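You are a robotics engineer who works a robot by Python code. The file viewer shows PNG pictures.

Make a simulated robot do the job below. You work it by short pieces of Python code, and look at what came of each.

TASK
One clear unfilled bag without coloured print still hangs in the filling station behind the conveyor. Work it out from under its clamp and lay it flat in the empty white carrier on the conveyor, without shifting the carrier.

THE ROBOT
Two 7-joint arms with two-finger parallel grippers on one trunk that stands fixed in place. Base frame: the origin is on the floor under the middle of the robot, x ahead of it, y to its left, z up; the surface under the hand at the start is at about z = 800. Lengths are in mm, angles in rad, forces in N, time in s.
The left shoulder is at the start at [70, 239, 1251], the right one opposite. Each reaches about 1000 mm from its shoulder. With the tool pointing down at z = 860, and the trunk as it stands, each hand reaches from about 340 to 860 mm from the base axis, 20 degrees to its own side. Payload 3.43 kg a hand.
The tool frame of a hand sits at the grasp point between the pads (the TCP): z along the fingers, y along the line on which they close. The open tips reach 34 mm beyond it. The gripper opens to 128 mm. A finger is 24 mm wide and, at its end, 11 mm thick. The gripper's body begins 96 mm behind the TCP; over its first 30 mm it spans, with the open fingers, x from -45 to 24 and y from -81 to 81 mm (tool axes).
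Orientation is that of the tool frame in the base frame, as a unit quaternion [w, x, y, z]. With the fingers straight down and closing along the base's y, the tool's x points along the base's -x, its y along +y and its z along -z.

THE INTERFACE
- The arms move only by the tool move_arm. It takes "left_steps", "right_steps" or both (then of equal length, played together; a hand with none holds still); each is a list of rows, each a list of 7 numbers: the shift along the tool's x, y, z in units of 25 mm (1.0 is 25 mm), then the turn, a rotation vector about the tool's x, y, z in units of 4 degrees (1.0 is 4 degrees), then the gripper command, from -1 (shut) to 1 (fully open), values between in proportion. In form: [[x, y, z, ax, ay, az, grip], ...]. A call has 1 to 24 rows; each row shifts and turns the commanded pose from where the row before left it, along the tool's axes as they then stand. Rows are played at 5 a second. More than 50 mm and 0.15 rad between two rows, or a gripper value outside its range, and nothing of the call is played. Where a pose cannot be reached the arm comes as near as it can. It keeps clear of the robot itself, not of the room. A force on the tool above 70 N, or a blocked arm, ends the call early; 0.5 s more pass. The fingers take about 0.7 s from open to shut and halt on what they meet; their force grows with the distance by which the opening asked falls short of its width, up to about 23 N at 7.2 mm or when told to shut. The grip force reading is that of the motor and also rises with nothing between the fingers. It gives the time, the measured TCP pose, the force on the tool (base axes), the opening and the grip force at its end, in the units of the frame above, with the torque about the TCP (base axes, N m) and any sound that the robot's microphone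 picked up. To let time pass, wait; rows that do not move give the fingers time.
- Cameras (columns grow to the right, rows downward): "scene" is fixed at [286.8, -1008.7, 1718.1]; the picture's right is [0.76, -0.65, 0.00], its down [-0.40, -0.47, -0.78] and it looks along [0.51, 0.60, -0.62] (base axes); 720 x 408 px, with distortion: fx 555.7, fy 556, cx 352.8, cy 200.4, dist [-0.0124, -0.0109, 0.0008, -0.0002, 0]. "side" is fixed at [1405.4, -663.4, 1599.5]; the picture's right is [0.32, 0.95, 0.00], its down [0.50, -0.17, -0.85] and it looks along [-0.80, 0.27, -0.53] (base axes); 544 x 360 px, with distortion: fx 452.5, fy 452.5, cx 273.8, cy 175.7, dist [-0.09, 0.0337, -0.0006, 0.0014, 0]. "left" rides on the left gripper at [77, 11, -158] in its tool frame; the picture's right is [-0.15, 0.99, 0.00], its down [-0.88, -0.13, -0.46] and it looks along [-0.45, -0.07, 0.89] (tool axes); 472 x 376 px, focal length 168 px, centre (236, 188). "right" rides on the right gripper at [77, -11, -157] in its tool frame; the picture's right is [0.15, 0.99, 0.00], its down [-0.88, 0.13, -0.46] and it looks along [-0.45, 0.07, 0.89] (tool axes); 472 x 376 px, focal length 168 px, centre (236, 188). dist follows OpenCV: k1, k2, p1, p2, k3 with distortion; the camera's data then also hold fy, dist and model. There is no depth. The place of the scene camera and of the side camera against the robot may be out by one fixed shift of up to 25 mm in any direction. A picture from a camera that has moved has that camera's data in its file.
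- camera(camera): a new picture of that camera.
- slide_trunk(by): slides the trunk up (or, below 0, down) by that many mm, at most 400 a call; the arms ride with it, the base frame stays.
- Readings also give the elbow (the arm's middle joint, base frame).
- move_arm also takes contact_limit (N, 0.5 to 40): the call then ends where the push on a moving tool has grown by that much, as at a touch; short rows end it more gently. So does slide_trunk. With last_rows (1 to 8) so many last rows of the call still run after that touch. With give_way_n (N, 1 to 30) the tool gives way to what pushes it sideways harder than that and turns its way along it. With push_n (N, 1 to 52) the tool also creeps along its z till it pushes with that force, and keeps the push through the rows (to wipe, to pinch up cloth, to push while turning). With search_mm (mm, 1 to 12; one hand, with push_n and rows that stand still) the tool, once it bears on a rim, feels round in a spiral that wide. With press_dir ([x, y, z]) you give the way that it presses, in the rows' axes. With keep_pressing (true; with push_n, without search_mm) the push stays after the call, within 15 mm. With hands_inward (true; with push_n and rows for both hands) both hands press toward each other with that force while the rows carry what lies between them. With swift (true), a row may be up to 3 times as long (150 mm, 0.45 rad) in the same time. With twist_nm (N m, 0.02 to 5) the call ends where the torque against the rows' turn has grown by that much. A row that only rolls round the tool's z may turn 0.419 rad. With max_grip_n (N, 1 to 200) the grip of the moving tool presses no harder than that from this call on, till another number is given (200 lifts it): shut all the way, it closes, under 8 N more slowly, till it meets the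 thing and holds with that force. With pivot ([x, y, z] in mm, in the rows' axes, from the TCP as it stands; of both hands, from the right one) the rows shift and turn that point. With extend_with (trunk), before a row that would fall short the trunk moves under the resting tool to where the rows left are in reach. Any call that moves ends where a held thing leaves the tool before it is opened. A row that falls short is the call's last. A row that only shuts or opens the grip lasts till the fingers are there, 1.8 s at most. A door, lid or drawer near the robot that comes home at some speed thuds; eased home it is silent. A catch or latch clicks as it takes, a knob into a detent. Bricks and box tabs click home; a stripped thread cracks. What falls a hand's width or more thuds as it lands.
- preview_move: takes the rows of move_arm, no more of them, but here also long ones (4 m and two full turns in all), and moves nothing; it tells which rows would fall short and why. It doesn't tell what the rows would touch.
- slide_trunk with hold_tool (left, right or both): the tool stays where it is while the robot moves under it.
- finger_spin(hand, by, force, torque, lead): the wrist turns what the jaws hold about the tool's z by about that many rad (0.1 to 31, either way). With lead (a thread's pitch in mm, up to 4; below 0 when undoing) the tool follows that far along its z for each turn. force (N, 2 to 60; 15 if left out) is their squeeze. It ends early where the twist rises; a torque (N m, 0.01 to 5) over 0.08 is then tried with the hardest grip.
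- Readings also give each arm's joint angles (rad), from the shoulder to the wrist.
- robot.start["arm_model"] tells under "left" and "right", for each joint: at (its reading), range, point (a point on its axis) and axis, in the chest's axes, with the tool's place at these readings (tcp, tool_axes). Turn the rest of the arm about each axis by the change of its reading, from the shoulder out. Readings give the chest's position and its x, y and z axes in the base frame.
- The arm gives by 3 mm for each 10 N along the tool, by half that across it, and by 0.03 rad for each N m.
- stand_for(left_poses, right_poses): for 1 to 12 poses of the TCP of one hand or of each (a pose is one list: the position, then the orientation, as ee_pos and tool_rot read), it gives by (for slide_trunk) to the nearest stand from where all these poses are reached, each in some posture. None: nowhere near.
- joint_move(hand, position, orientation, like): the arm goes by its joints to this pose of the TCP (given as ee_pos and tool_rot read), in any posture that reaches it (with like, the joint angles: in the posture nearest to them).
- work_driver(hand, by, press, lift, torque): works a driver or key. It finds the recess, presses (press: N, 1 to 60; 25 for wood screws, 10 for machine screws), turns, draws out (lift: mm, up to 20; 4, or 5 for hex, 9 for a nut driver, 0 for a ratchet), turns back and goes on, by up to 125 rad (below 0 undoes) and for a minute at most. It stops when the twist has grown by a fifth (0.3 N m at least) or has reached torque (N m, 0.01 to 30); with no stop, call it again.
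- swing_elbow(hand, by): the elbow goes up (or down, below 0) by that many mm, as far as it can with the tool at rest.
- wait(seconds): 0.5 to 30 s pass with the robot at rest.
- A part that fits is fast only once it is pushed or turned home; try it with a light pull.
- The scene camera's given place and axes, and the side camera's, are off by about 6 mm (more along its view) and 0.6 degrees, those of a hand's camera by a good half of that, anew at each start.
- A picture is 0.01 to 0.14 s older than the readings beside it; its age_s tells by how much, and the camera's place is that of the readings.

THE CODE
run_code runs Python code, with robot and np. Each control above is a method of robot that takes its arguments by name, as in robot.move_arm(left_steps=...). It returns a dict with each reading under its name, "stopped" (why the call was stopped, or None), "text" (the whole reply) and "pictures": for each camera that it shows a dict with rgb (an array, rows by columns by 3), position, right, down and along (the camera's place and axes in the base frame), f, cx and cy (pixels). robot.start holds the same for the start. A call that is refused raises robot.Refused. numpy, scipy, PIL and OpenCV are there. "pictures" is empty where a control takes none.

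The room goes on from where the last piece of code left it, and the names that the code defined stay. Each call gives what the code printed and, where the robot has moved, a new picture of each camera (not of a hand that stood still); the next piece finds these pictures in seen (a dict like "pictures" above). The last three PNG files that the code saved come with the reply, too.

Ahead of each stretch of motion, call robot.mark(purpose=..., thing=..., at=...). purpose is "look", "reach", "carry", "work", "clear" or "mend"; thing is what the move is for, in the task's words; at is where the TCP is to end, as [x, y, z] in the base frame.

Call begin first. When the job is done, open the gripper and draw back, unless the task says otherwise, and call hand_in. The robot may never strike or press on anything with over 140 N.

Request:
begin()

```text
The code runs in /workdir/runs/start0.
clock: 0.0
left_ee_pos: [611.8, -57.6, 1303.3]
left_tool_rot: [0.0, -0.001, 1.0, 0.001]
left_ft_force: [0.4, 0.0, 0.4]
left_wrist_torque: [0.0, -0.01, 0.02]
left_opening: 127.9
left_gripper_force: 0.0
left_joint angles: [1.99, 0.049, -1.431, 1.155, -1.237, 1.871, -1.953]
left_elbow: [458.8, 228.4, 1429.0]
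right_ee_pos: [344.1, -496.4, 1246.1]
right_tool_rot: [0.0, 0.0, 1.0, 0.001]
right_ft_force: [-0.5, 1.0, -0.2]
right_wrist_torque: [-0.04, -0.01, 0.0]
right_opening: 128.0
right_gripper_force: 0.0
right_joint angles: [0.304, 1.812, 0.232, 2.124, -1.07, 1.885, -2.517]
right_elbow: [68.6, -657.3, 1363.4]
trunk travel left (down, up): [-731.0, 209.0]
chest position: [4.0, -2.2, 1251.0]
chest axes: [[1.0, 0.0, -0.0032], [0.0, 1.0, 0.0022], [0.0032, -0.0022, 1.0]]
at 0 s; pictures: scene, right, left, side
```

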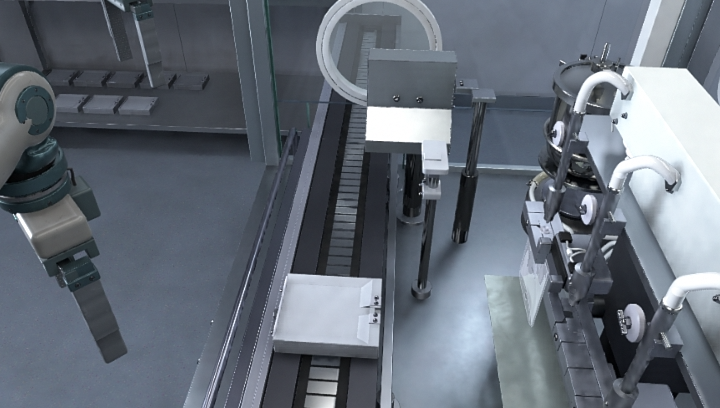

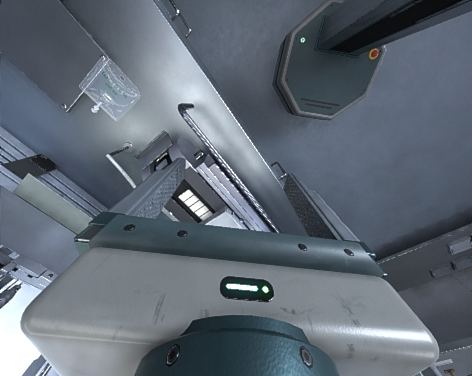

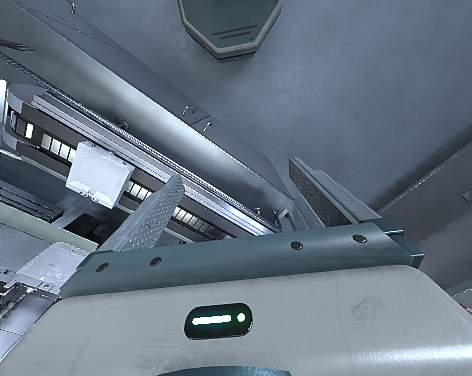

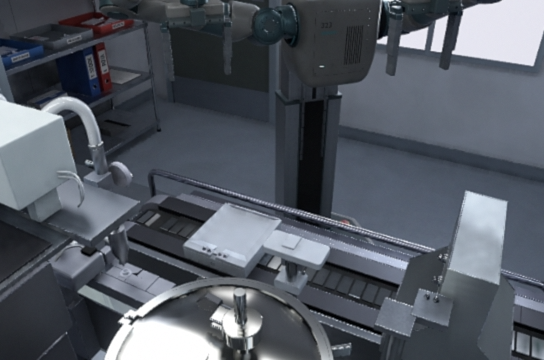

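```python
from PIL import Image
import cv2
P=robot.start["pictures"]
print(robot.start.keys())
for k,v in P.items():
    print(k,{a:b for a,b in v.items() if a!='rgb'})
def crop(p,box,s,name):
    im=Image.fromarray(p['rgb']).crop(box); im=im.resize((int(im.width*s),int(im.height*s)),Image.BICUBIC); im.save(name)
crop(P['scene'],(0,0,720,408),2.2,'a.png')
crop(P['scene'],(470,160,650,408),5,'b.png')
crop(P['side'],(0,0,544,360),2.8,'c.png')
print(robot.start["arm_model"])
```

```text
dict_keys(['stopped', 'text', 'clock', 'left_ee_pos', 'left_tool_rot', 'left_ft_force', 'left_wrist_torque', 'left_opening', 'left_gripper_force', 'left_joint angles', 'left_elbow', 'right_ee_pos', 'right_tool_rot', 'right_ft_force', 'right_wrist_torque', 'right_opening', 'right_gripper_force', 'right_joint angles', 'right_elbow', 'trunk travel left (down, up)', 'chest position', 'chest axes', 'pictures', 'arm_model'])
scene {'position': array([  286.8, -1008.7,  1718.1]), 'right': array([ 0.7611, -0.6486,  0.    ]), 'down': array([-0.4023, -0.4722, -0.7843]), 'along': array([ 0.5087,  0.597 , -0.6203]), 'f': 555.7, 'cx': 352.8, 'cy': 200.4, 'fy': 556.0, 'dist': array([-0.0124, -0.0109,  0.0008, -0.0002,  0.    ]), 'model': 'radial', 'age_s': 0.089}
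right {'position': array([ 265.6, -506.7, 1401.9]), 'right': array([-0.1464,  0.9892,  0.0015]), 'down': array([0.8809, 0.1296, 0.4551]), 'along': array([ 0.45  ,  0.0679, -0.8904]), 'f': 167.7, 'cx': 236.0, 'cy': 188.0, 'age_s': 0.03}
left {'position': array([ 535.9,  -48.5, 1461.1]), 'right': array([1.451e-01, 9.894e-01, 3.000e-04]), 'down': array([ 0.8814, -0.1294,  0.4545]), 'along': array([ 0.4496, -0.0657, -0.8908]), 'f': 167.7, 'cx': 236.0, 'cy': 188.0, 'age_s': 0.051}
side {'position': array([1405.4, -663.4, 1599.5]), 'right': array([0.3228, 0.9465, 0.    ]), 'down': array([ 0.5006, -0.1707, -0.8487]), 'along': array([-0.8032,  0.2739, -0.5289]), 'f': 452.5, 'cx': 273.8, 'cy': 175.7, 'fy': 452.5, 'dist': array([-0.09  ,  0.0337, -0.0006,  0.0014,  0.    ]), 'model': 'radial', 'age_s': 0.06}
{'left': {'at': [1.9902, 0.04922, -1.43169, 1.15611, -1.23831, 1.87099, -1.95285], 'range': [[-1.15192, 2.96706], [-0.40143, 2.56563], [-2.56563, 2.56563], [0.03491, 2.51327], [-2.86234, 2.86234], [-2.00713, 2.00713], [-3.00197, 3.00197]], 'point': [[66.0, 166.0, 0.2], [66.0, 242.2, 0.0], [183.1, 248.6, 52.7], [455.8, 231.4, 180.4], [521.5, 150.5, 223.1], [602.9, -52.0, 292.0], [603.2, -52.2, 237.0]], 'axis': [[0.0, -1.0, 0.0022], [-0.4102, 0.002, 0.912], [-0.9109, -0.05, -0.4096], [0.4125, -0.1405, -0.9001], [-0.3555, 0.8849, -0.301], [0.9274, 0.374, 0.004], [-0.0057, 0.0037, 1.0]], 'slides': [False, False, False, False, False, False, False], 'tcp': [604.2, -52.9, 56.0], 'tool_axes': [[-1.0, -0.0013, -0.0057], [-0.0012, 1.0, -0.0037], [0.0057, -0.0037, -1.0]]}, 'right': {'at': [0.30334, 1.81165, 0.23265, 2.12424, -1.06971, 1.88426, -2.51607], 'range': [[-1.15192, 2.96706], [-0.40143, 2.56563], [-2.56563, 2.56563], [0.03491, 2.51327], [-2.86234, 2.86234], [-2.00713, 2.00713],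 [-3.00197, 3.00197]], 'point': [[66.0, -160.5, 0.9], [66.0, -236.7, 1.1], [56.7, -361.4, 30.6], [63.2, -650.7, 116.0], [158.9, -616.6, 164.5], [335.0, -488.8, 235.6], [335.3, -489.0, 180.6]], 'axis': [[0.0, -1.0, 0.0022], [-0.9534, -0.0007, -0.3017], [-0.072, -0.9706, 0.2296], [-0.505, 0.2339, 0.8308], [0.7695, 0.558, 0.3106], [-0.5854, 0.8107, -0.0059], [0.0053, -0.0034, -1.0]], 'slides': [False, False, False, False, False, False, False], 'tcp': [336.3, -489.7, -0.4], 'tool_axes': [[-1.0, 0.0, -0.0053], [0.0001, 1.0, -0.0034], [0.0053, -0.0034, -1.0]]}}
at 0 s; pictures: a.png, b.png, c.png
```

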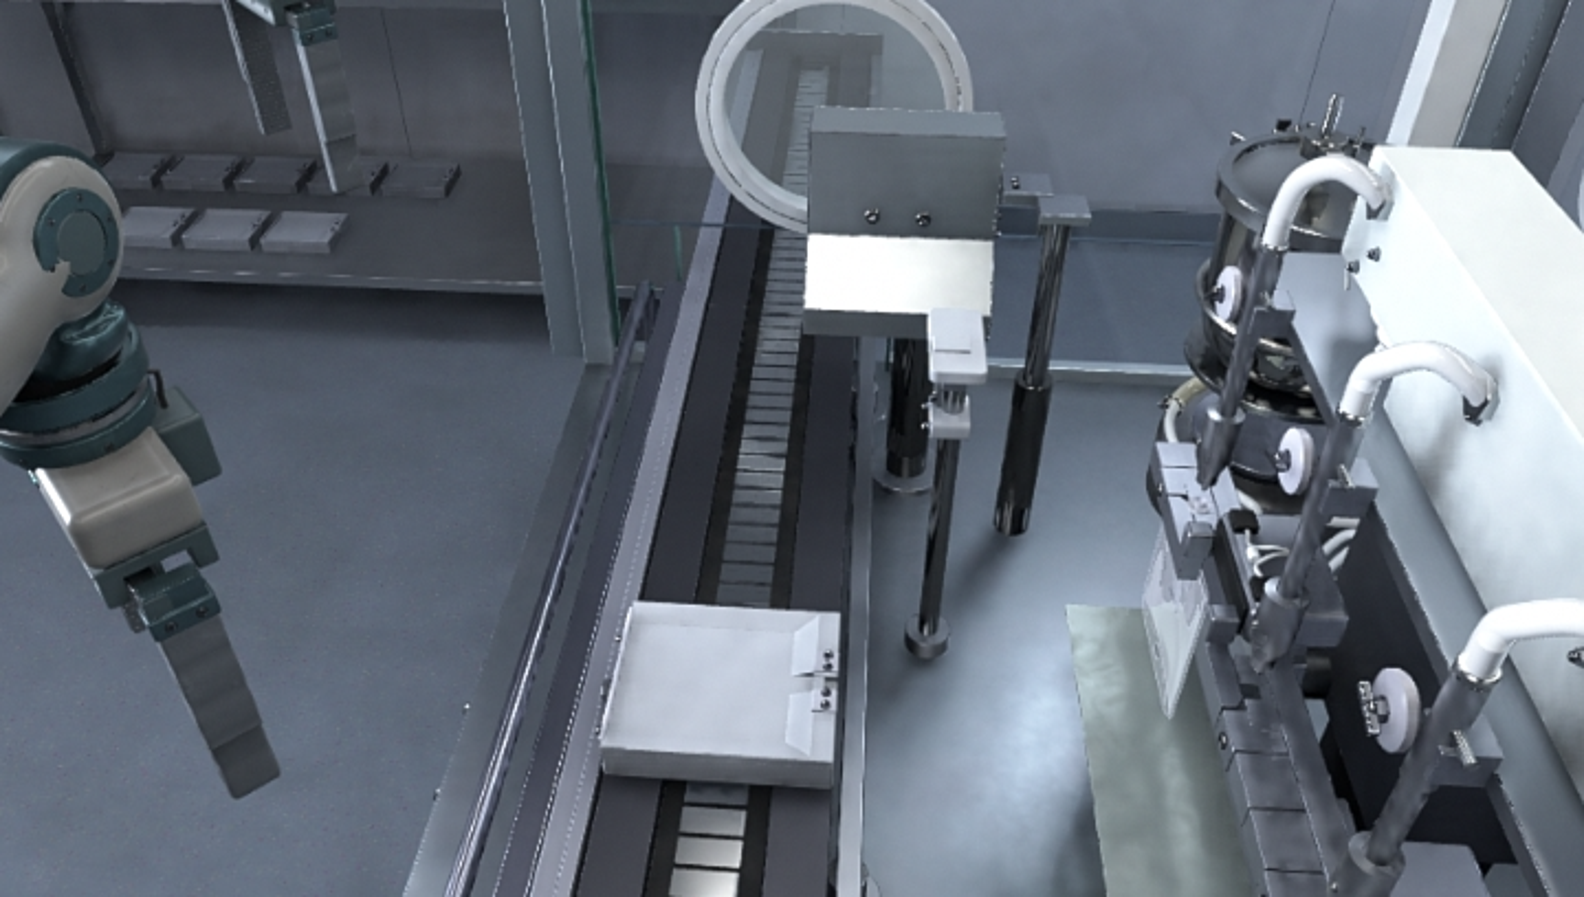

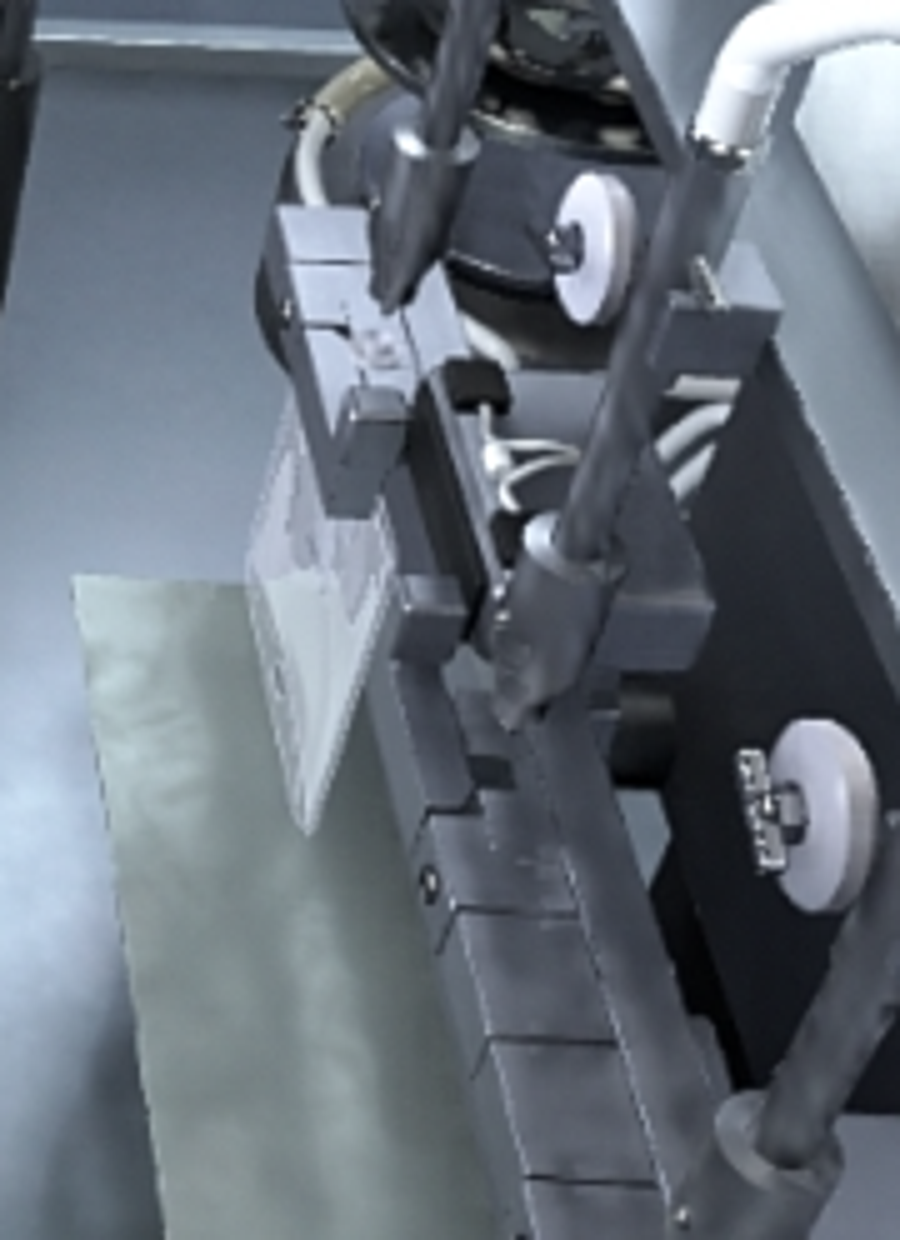

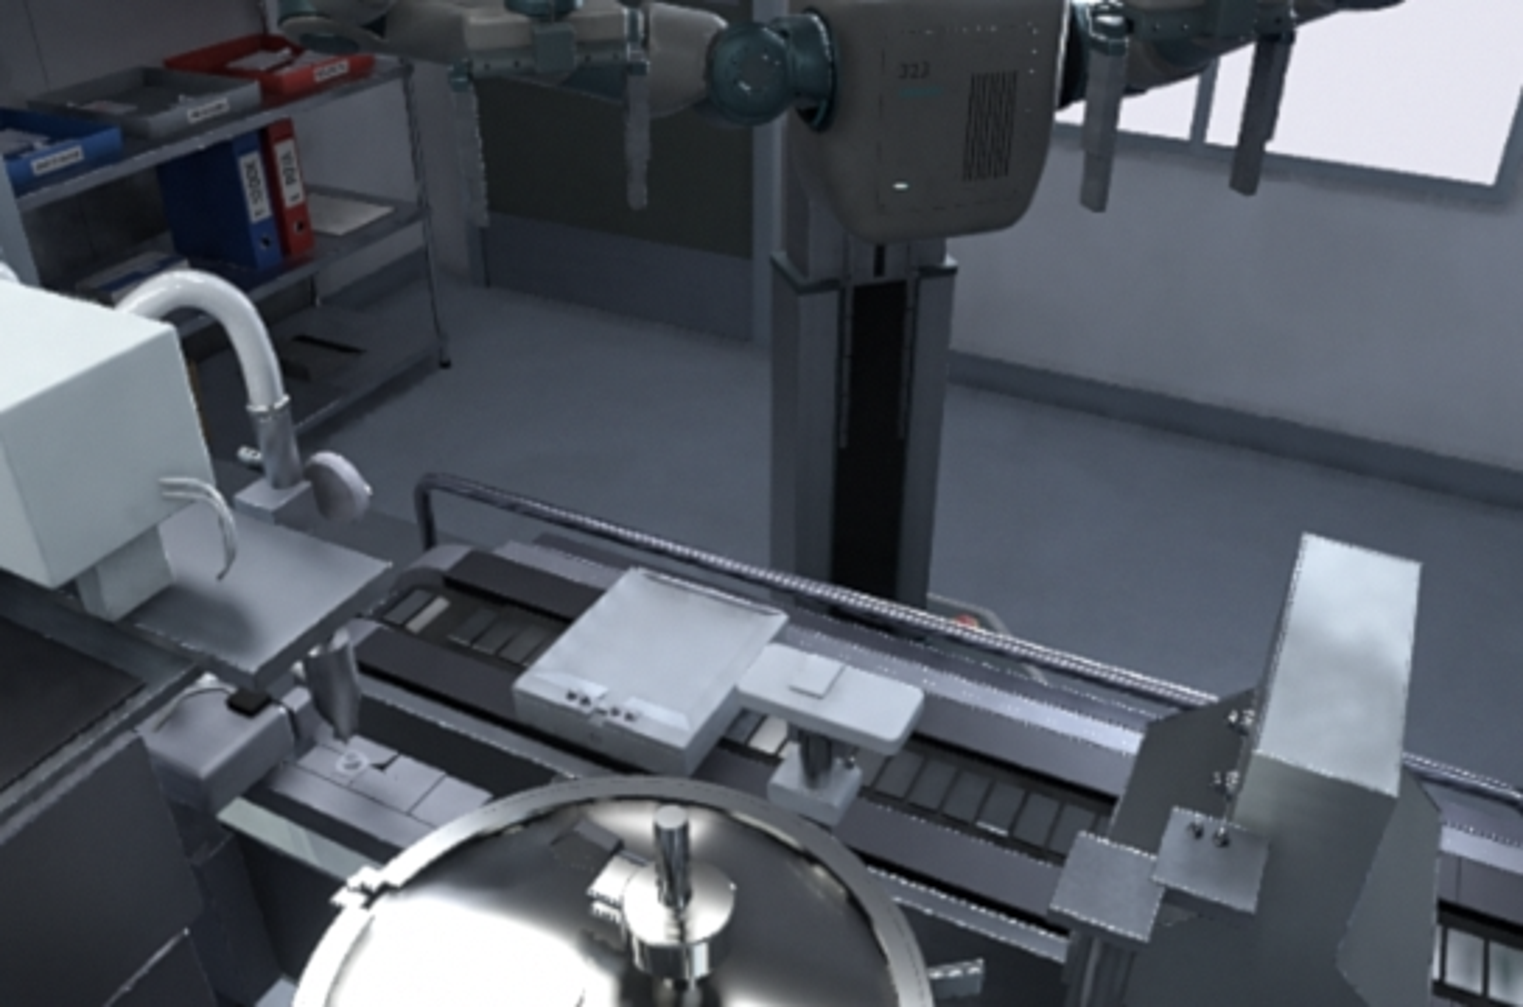

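```python
crop(P['left'],(0,60,240,376),5,'a.png')
crop(P['right'],(0,80,300,376),4.5,'b.png')
crop(P['side'],(60,190,300,330),7,'c.png')
```

```text
at 0 s; pictures: a.png, b.png, c.png
```

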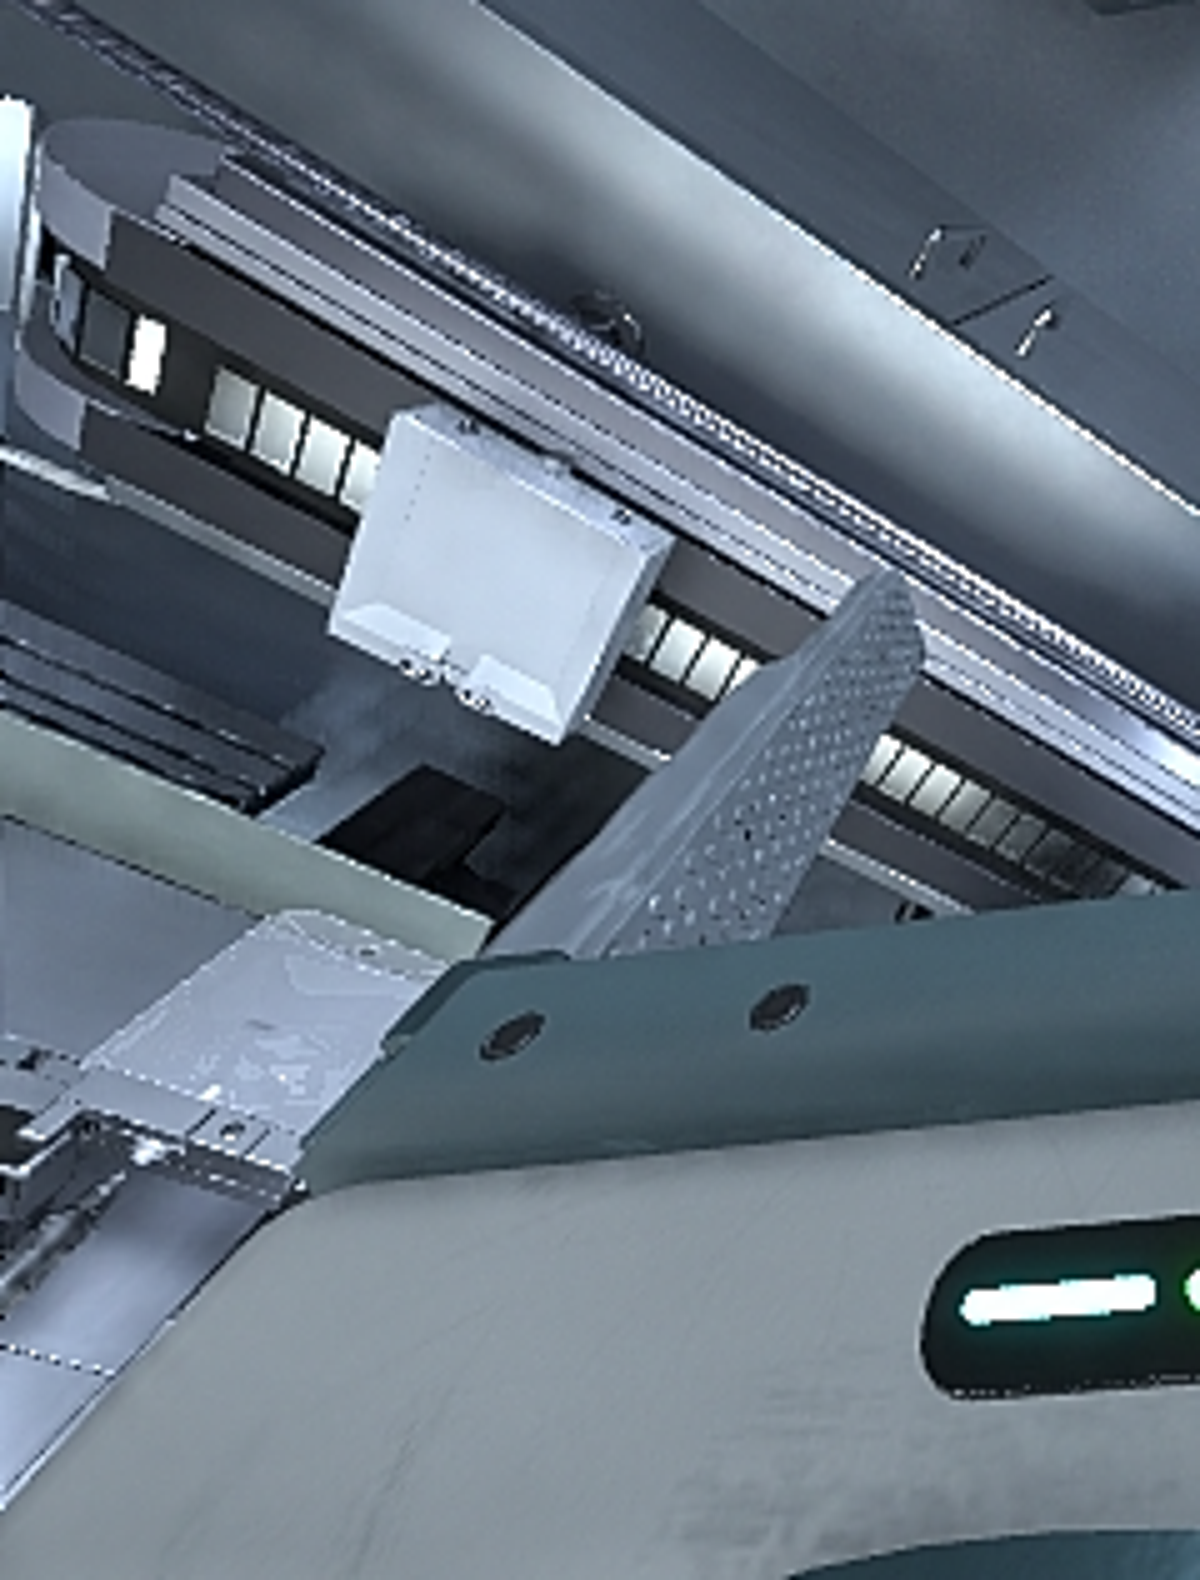

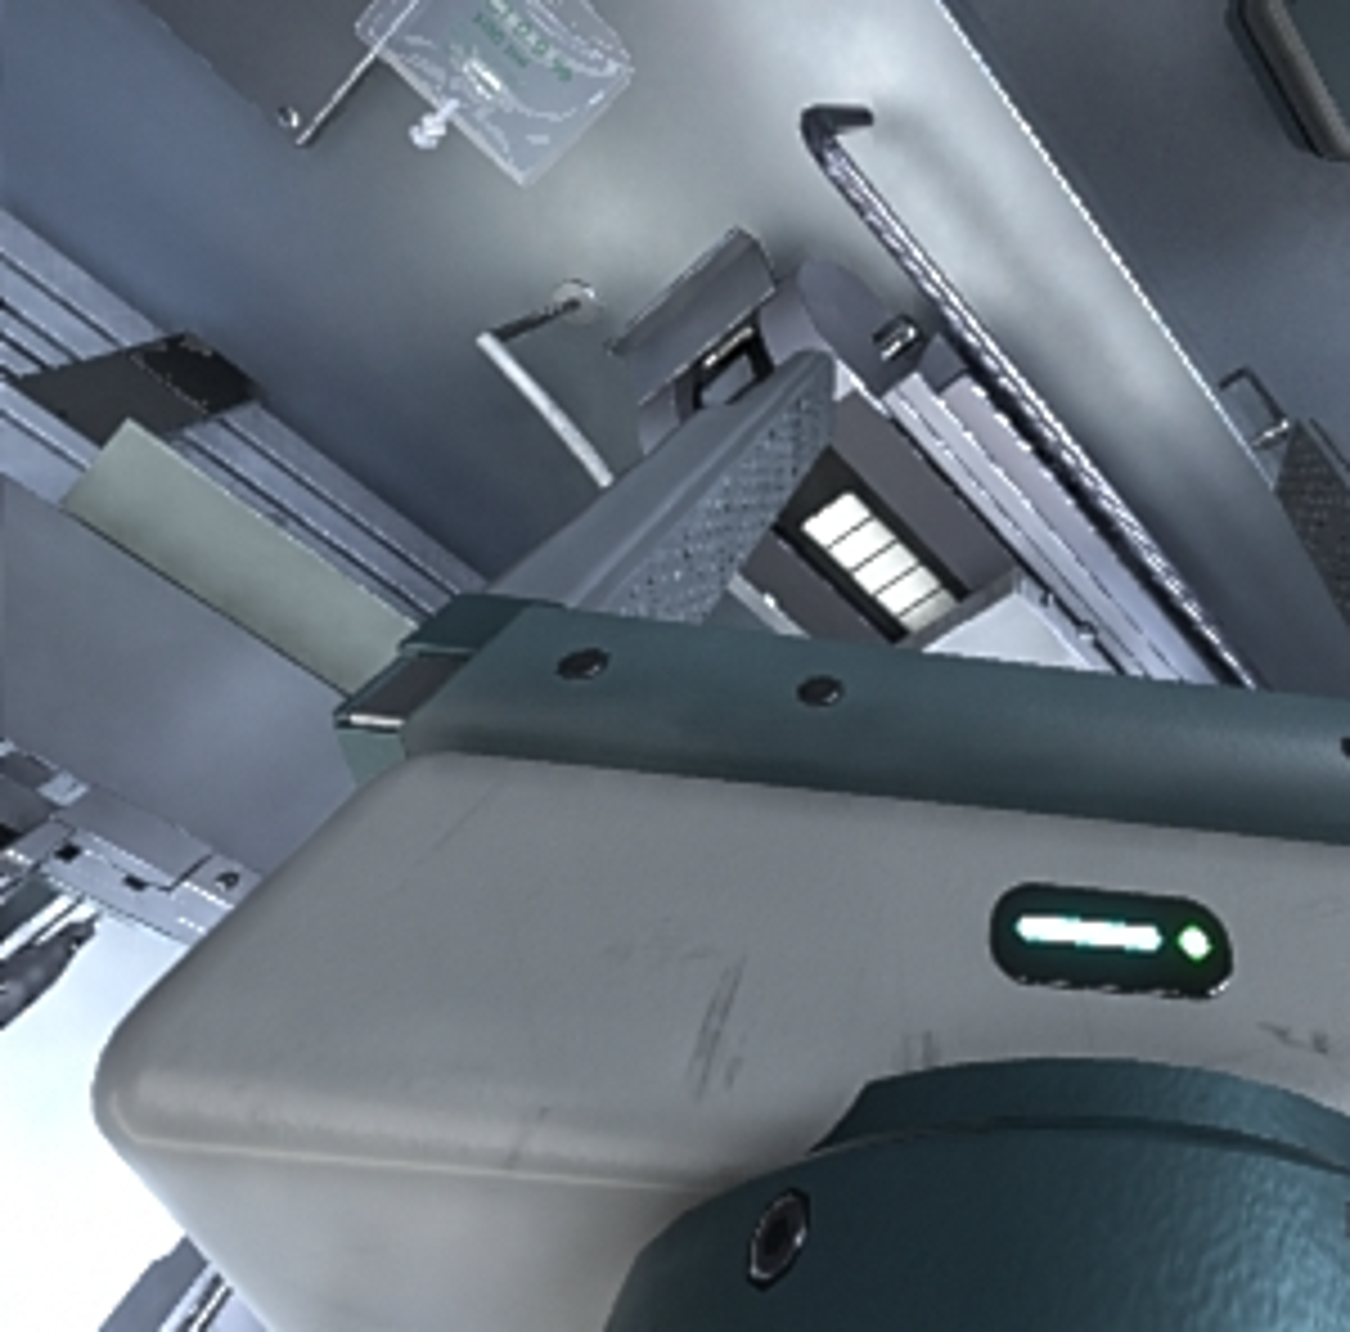

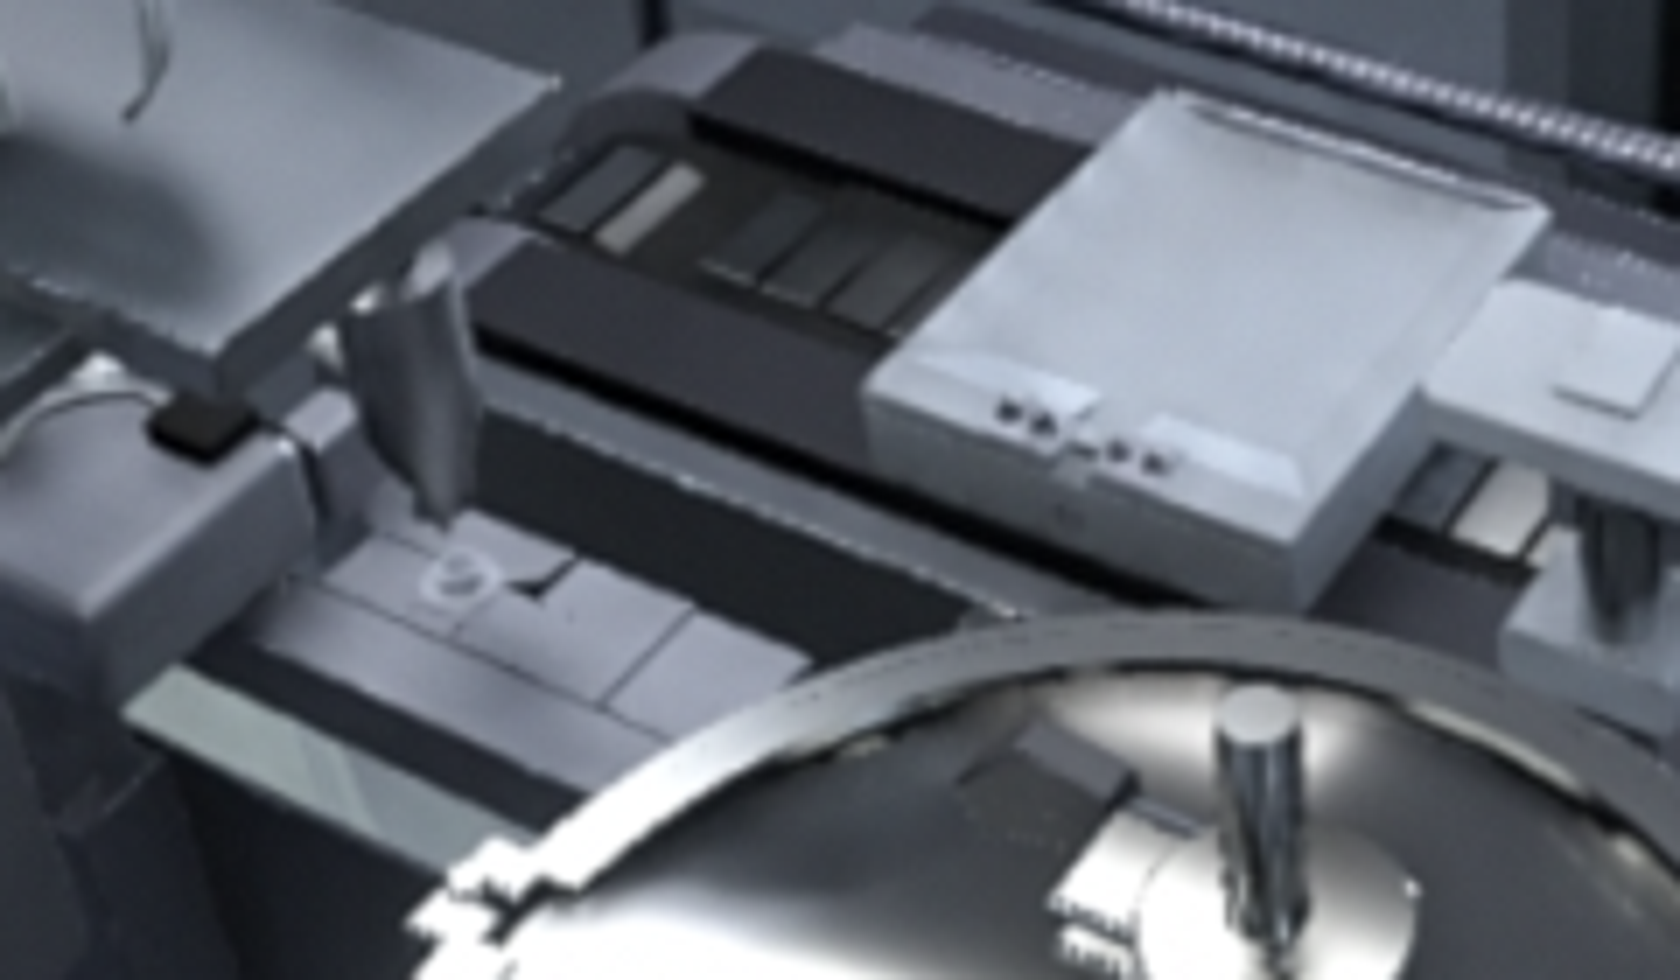

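```python
from scipy.spatial.transform import Rotation as Rot
np.set_printoptions(precision=1,suppress=True,linewidth=150)
def Kd(p):
    K=np.array([[p['f'],0,p['cx']],[0,p.get('fy',p['f']),p['cy']],[0,0,1.]])
    d=np.array(p.get('dist',np.zeros(5)),float)
    return K,d
def ray(p,uv):
    K,d=Kd(p)
    n=cv2.undistortPoints(np.array([[uv]],float),K,d)[0,0]
    v=n[0]*np.array(p['right'])+n[1]*np.array(p['down'])+np.array(p['along'])
    return np.array(p['position'],float),v/np.linalg.norm(v)
def proj(p,X):
    X=np.atleast_2d(np.array(X,float))
    K,d=Kd(p)
    R=np.array([p['right'],p['down'],p['along']])
    c=(X-p['position'])@R.T
    uv,_=cv2.projectPoints(c,np.zeros(3),np.zeros(3),K,d)
    return uv[:,0]
def tri(*obs):
    A=np.zeros((3,3));b=np.zeros(3);rs=[]
    for p,uv in obs:
        o,v=ray(p,uv);M=np.eye(3)-np.outer(v,v);A+=M;b+=M@o;rs.append((o,M))
    X=np.linalg.solve(A,b)
    return X,np.array([np.linalg.norm(M@(X-o)) for o,M in rs])
def onz(p,uv,z):
    o,v=ray(p,uv);return o+v*(z-o[2])/v[2]
def px(uv,org,s): return ((uv[0]+.5)/s+org[0]-.5,(uv[1]+.5)/s+org[1]-.5)
S=lambda u,v:(P['scene'],px((u,v),(0,0),2.2))
S5=lambda u,v:(P['scene'],px((u,v),(470,160),5))
D=lambda u,v:(P['side'],px((u,v),(60,190),7))
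D2=lambda u,v:(P['side'],px((u,v),(0,0),2.8))
L=lambda u,v:(P['left'],px((u,v),(0,60),5))
Rr=lambda u,v:(P['right'],px((u,v),(0,80),4.5))
cs=[]
for a,b,c in [((634,602),(1552,208),(675,535)),((841,613),(1297,545),(556,743)),((836,763),(865,385),(328,630)),((601,746),(1160,95),(395,413))]:
    X,e=tri(S(*a),D(*b),L(*c));print(X,e,tri(S(*a),D(*b)));cs.append(X)
cs=np.array(cs)
print([np.linalg.norm(cs[i]-cs[(i+1)%4]) for i in range(4)])
print('spout',tri(S5(378,345),D(460,575),L(148,1152)),tri(S5(378,345),D(460,575)))
print('nozzle tip',tri(S5(388,310),D(443,525)))
print('bag bottom near',tri(S5(307,838),L(280,908)))
print('bag hole',tri(S5(279,688),L(368,952)))
print('bag top near',tri(S5(398,555),L(85,1062)))
print('clamp screw',tri(S5(286,313),L(233,1130)))
print('clamp far corner',tri(S5(278,207),D(812,660)))
print('post top',tri(S(955,335),D2(815,675)))
```

```text
[ 658.9 -384.6  982.3] [2.8 8.6 8.7] (array([ 657. , -391.5,  988.9]), array([1.1, 1.1]))
[ 782.4 -509.8  990.5] [4.7 2.6 4.9] (array([ 778.5, -510.3,  988.9]), array([2.1, 2.1]))
[ 680.7 -613.3  989.4] [7.  5.7 7.4] (array([ 674.7, -614.7,  988.9]), array([4.2, 4.2]))
[ 561.5 -494.3  989.2] [7.1 3.  8.2] (array([ 554.8, -493.9,  987.1]), array([1.3, 1.3]))
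[np.float64(176.0549038352055), np.float64(145.11392434630847), np.float64(168.43941662858336), np.float64(146.86228119494928)]
spout (array([ 922. , -711.6, 1164.4]), array([4.7, 5. , 5.2])) (array([ 916.9, -714. , 1165.2]), array([3., 3.]))
nozzle tip (array([ 917.1, -714.4, 1178.9]), array([2.6, 2.6]))
bag bottom near (array([ 880.4, -758. , 1006.2]), array([3.6, 3.6]))
bag hole (array([ 925.7, -714.4, 1009.5]), array([5., 5.]))
bag top near (array([ 883.4, -756.8, 1130.2]), array([1.5, 1.5]))
clamp screw (array([ 932.9, -678.1, 1146.4]), array([2.4, 2.4]))
clamp far corner (array([ 956. , -650.9, 1160.2]), array([2.7, 2.7]))
post top (array([ 932.6, -474.6, 1172.8]), array([2.1, 2.1]))
at 0 s; pictures: none, as the robot has not moved
```

```python
def shot(cam,n=8):
    ps=[robot.camera(camera=cam)['pictures'][cam] for _ in range(n)]
    p=dict(ps[-1]);p['rgb']=np.mean([q['rgb'].astype(float) for q in ps],0).round().astype(np.uint8);return p
A0={c:shot(c) for c in ['scene','side','left','right']}
def crop(p,box,s,name,g=1.0,stretch=False):
    a=p['rgb'][box[1]:box[3],box[0]:box[2]].astype(float)
    if stretch:
        lo,hi=np.percentile(a,[0.5,99.7]);a=np.clip((a-lo)/(hi-lo),0,1)*255
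    a=(255*(a/255)**g).astype(np.uint8)
    im=Image.fromarray(a); im=im.resize((int(im.width*s),int(im.height*s)),Image.LANCZOS); im.save(name);return im
crop(A0['scene'],(505,180,595,290),12,'a.png')
crop(A0['scene'],(530,260,640,408),9,'b.png',0.7)
crop(A0['left'],(0,230,100,320),13,'c.png')
print(robot.wait.__doc__)
```

```text
None
at 0 s; pictures: a.png, b.png, c.png
```

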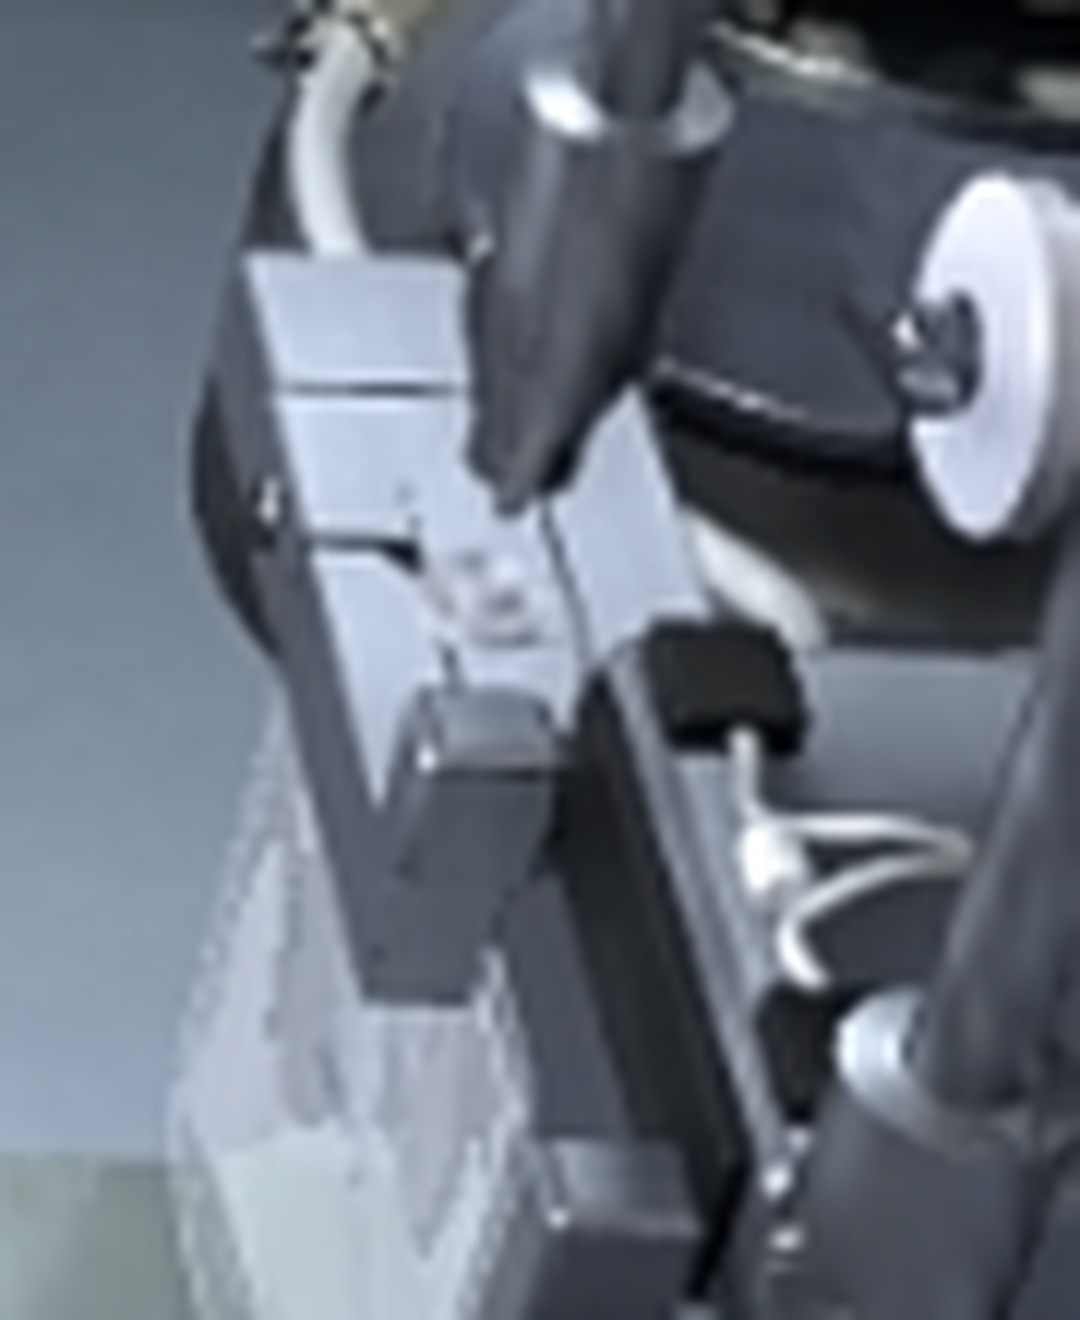

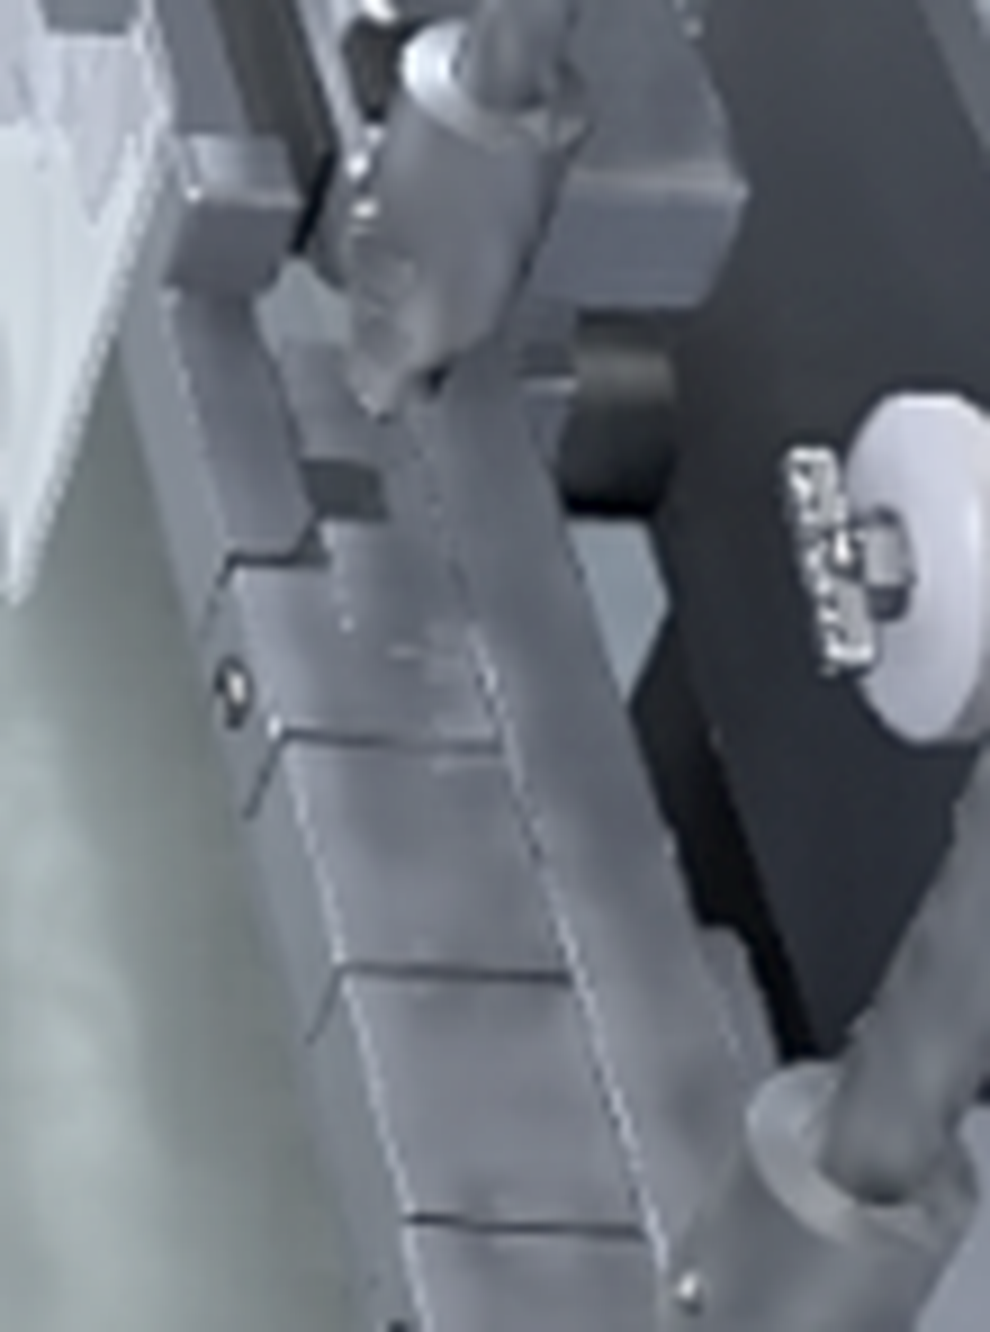

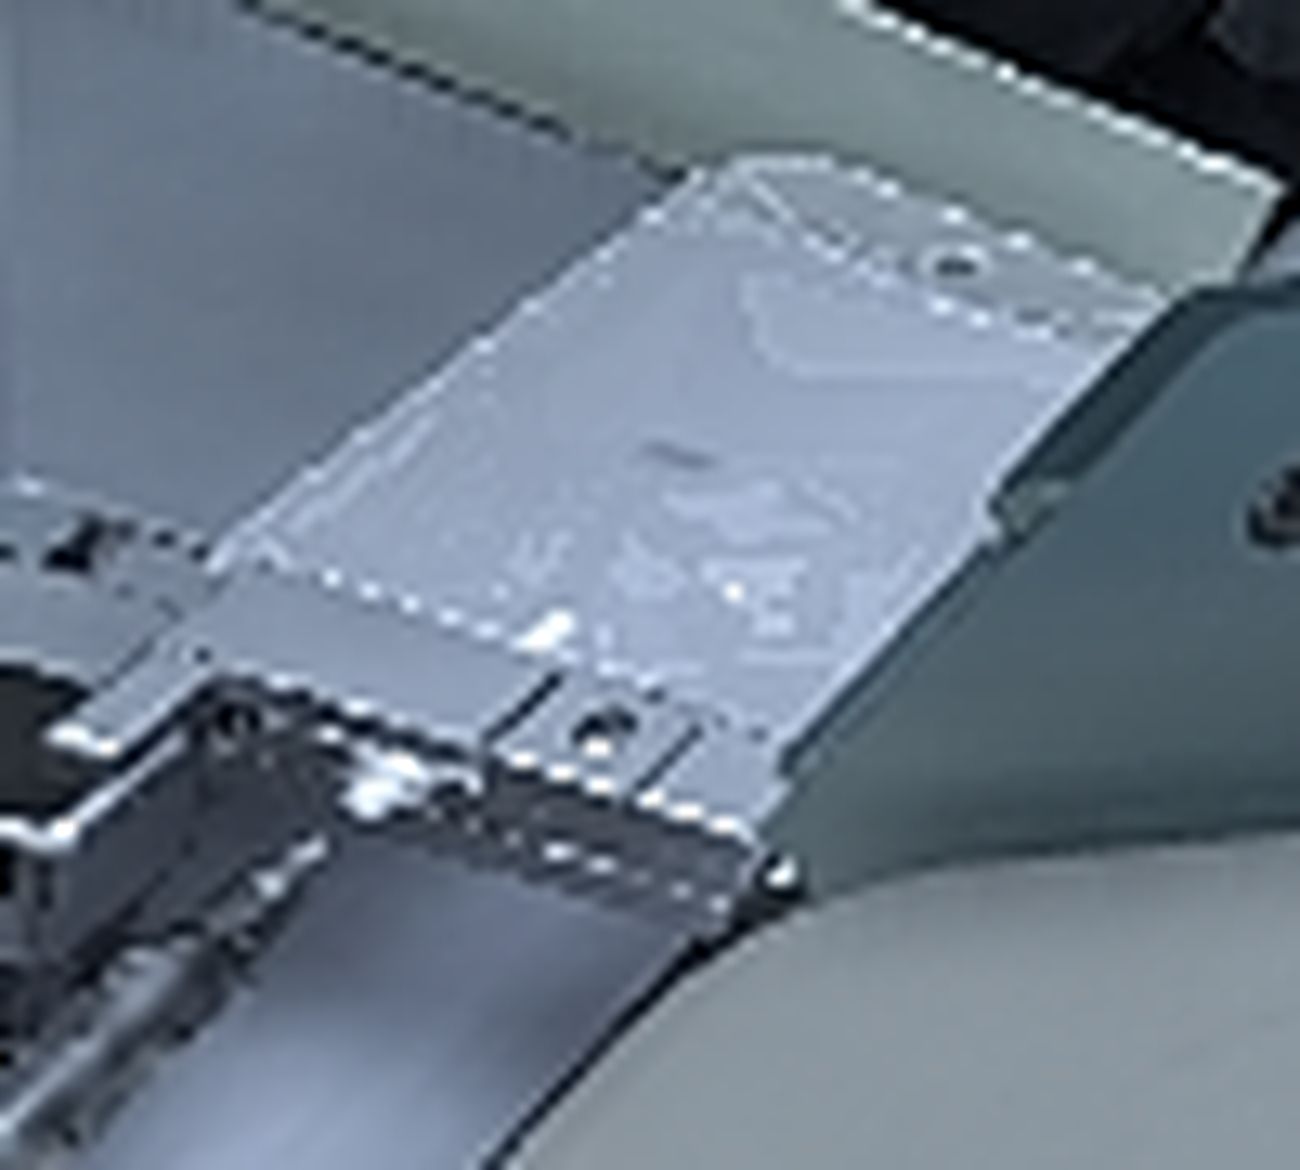

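```python
# direction of the machine from long lines in the scene picture (horizontal lines)
def ldir(o1,o2,z=1000):
    a=onz(*o1,z);b=onz(*o2,z);d=b-a;return np.degrees(np.arctan2(d[1],d[0]))
print(ldir(S(458,890),S(645,290)),ldir(S(575,890),S(725,230)),ldir(S(838,890),S(862,340)),ldir(S(1108,890),S(1067,607)))
print(ldir(D2(435,480),D2(1240,705)),ldir(L(30,5),L(1195,720)),ldir(L(475,0),L(1198,510)),ldir(L(0,710),L(495,920)),ldir(Rr(940,0),Rr(1240,415)))
```

```text
45.05919365707038 45.16191929796494 45.05983441333798 45.007227937404956
45.495664093985134 45.90685036190551 45.582139414015835 45.54986155023649 46.42824159771933
at 0 s; pictures: none, as the robot has not moved
```

```python
th=np.radians(45.3)
U=np.array([np.cos(th),np.sin(th),0]);N=np.array([np.sin(th),-np.cos(th),0]);Z=np.array([0,0,1.])
M=np.array([N,U,Z])  # machine coords (n,u,z), right-handed
def toM(X): return np.array(X)@M.T
def toB(m): return np.array(m,float)@M
print(toM(cs))
for nm,X in [('spout',(916.9,-714,1165.2)),('noz',(917.1,-714.4,1178.9)),('bbn',(880.4,-758,1006.2)),('hole',(925.7,-714.4,1009.5)),('btn',(883.4,-756.8,1130.2)),('screw',(932.9,-678.1,1146.4)),('far',(956,-650.9,1160.2)),('post',(932.6,-474.6,1172.8)),('Rsh',(70,-239,1251)),('Lsh',(70,239,1251)),('R',(344,-496,1246)),('L',(612,-58,1303))]:
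    print(nm,toM(X))
from PIL import ImageDraw
def rect(p,o,ex,ey,w,h,s,g=1.0,grid=10,lab=None):
    xs,ys=np.meshgrid(np.arange(int(w*s))/s,np.arange(int(h*s))/s)
    X=toB(np.array(o,float)+xs.reshape(-1,1)*np.array(ex)+ys.reshape(-1,1)*np.array(ey))
    R=np.array([p['right'],p['down'],p['along']]);c=(X-p['position'])@R.T
    x=c[:,0]/c[:,2];y=c[:,1]/c[:,2];K,d=Kd(p);r2=x*x+y*y
    k=1+d[0]*r2+d[1]*r2**2
    xd=x*k+2*d[2]*x*y+d[3]*(r2+2*x*x);yd=y*k+d[2]*(r2+2*y*y)+2*d[3]*x*y
    mu=(K[0,0]*xd+K[0,2]).reshape(xs.shape).astype(np.float32);mv=(K[1,1]*yd+K[1,2]).reshape(xs.shape).astype(np.float32)
    a=cv2.remap(p['rgb'],mu,mv,cv2.INTER_CUBIC)
    a=(255*(a/255)**g).astype(np.uint8)
    im=Image.fromarray(a);dr=ImageDraw.Draw(im)
    i=int(np.argmax(np.abs(ex)));j=int(np.argmax(np.abs(ey)))
    for t in np.arange(0,w,grid):
        dr.line([(t*s,0),(t*s,8)],fill='yellow');dr.text((t*s+2,8),'%d'%(o[i]+t*ex[i]),fill='yellow')
        for r in np.arange(0,h,grid): dr.ellipse([t*s-1,r*s-1,t*s+1,r*s+1],fill='red')
    for t in np.arange(0,h,grid):
        dr.line([(0,t*s),(8,t*s)],fill='yellow');dr.text((10,t*s-4),'%d'%(o[j]+t*ey[j]),fill='yellow')
    return im
def stack(ims,name,ax=0):
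    Image.fromarray(np.concatenate([np.array(i) for i in ims],ax)).save(name)
stack([rect(A0[c],(1200,240,1160),(0,-1,0),(-1,0,0),400,90,4,0.8) for c in ['scene','side','left']],'a.png')
crop(A0['right'],(55,45,155,130),12,'b.png')
crop(A0['right'],(0,230,70,320),14,'c.png')
```

```text
[[738.9 190.1 982.3]
 [914.7 188.  990.5]
 [915.2  42.9 989.4]
 [746.8  43.6 989.2]]
spout [1154.   137.4 1165.2]
noz [1154.4  137.3 1178.9]
bbn [1159.    80.5 1006.2]
hole [1160.5  143.3 1009.5]
btn [1160.2   83.4 1130.2]
screw [1140.1  174.2 1146.4]
far [1137.4  209.8 1160.2]
post [ 996.7  318.6 1172.8]
Rsh [ 217.9 -120.6 1251. ]
Lsh [-118.4  219.1 1251. ]
R [ 593.4 -110.6 1246. ]
L [ 475.8  389.3 1303. ]
at 0 s; pictures: a.png, b.png, c.png
```

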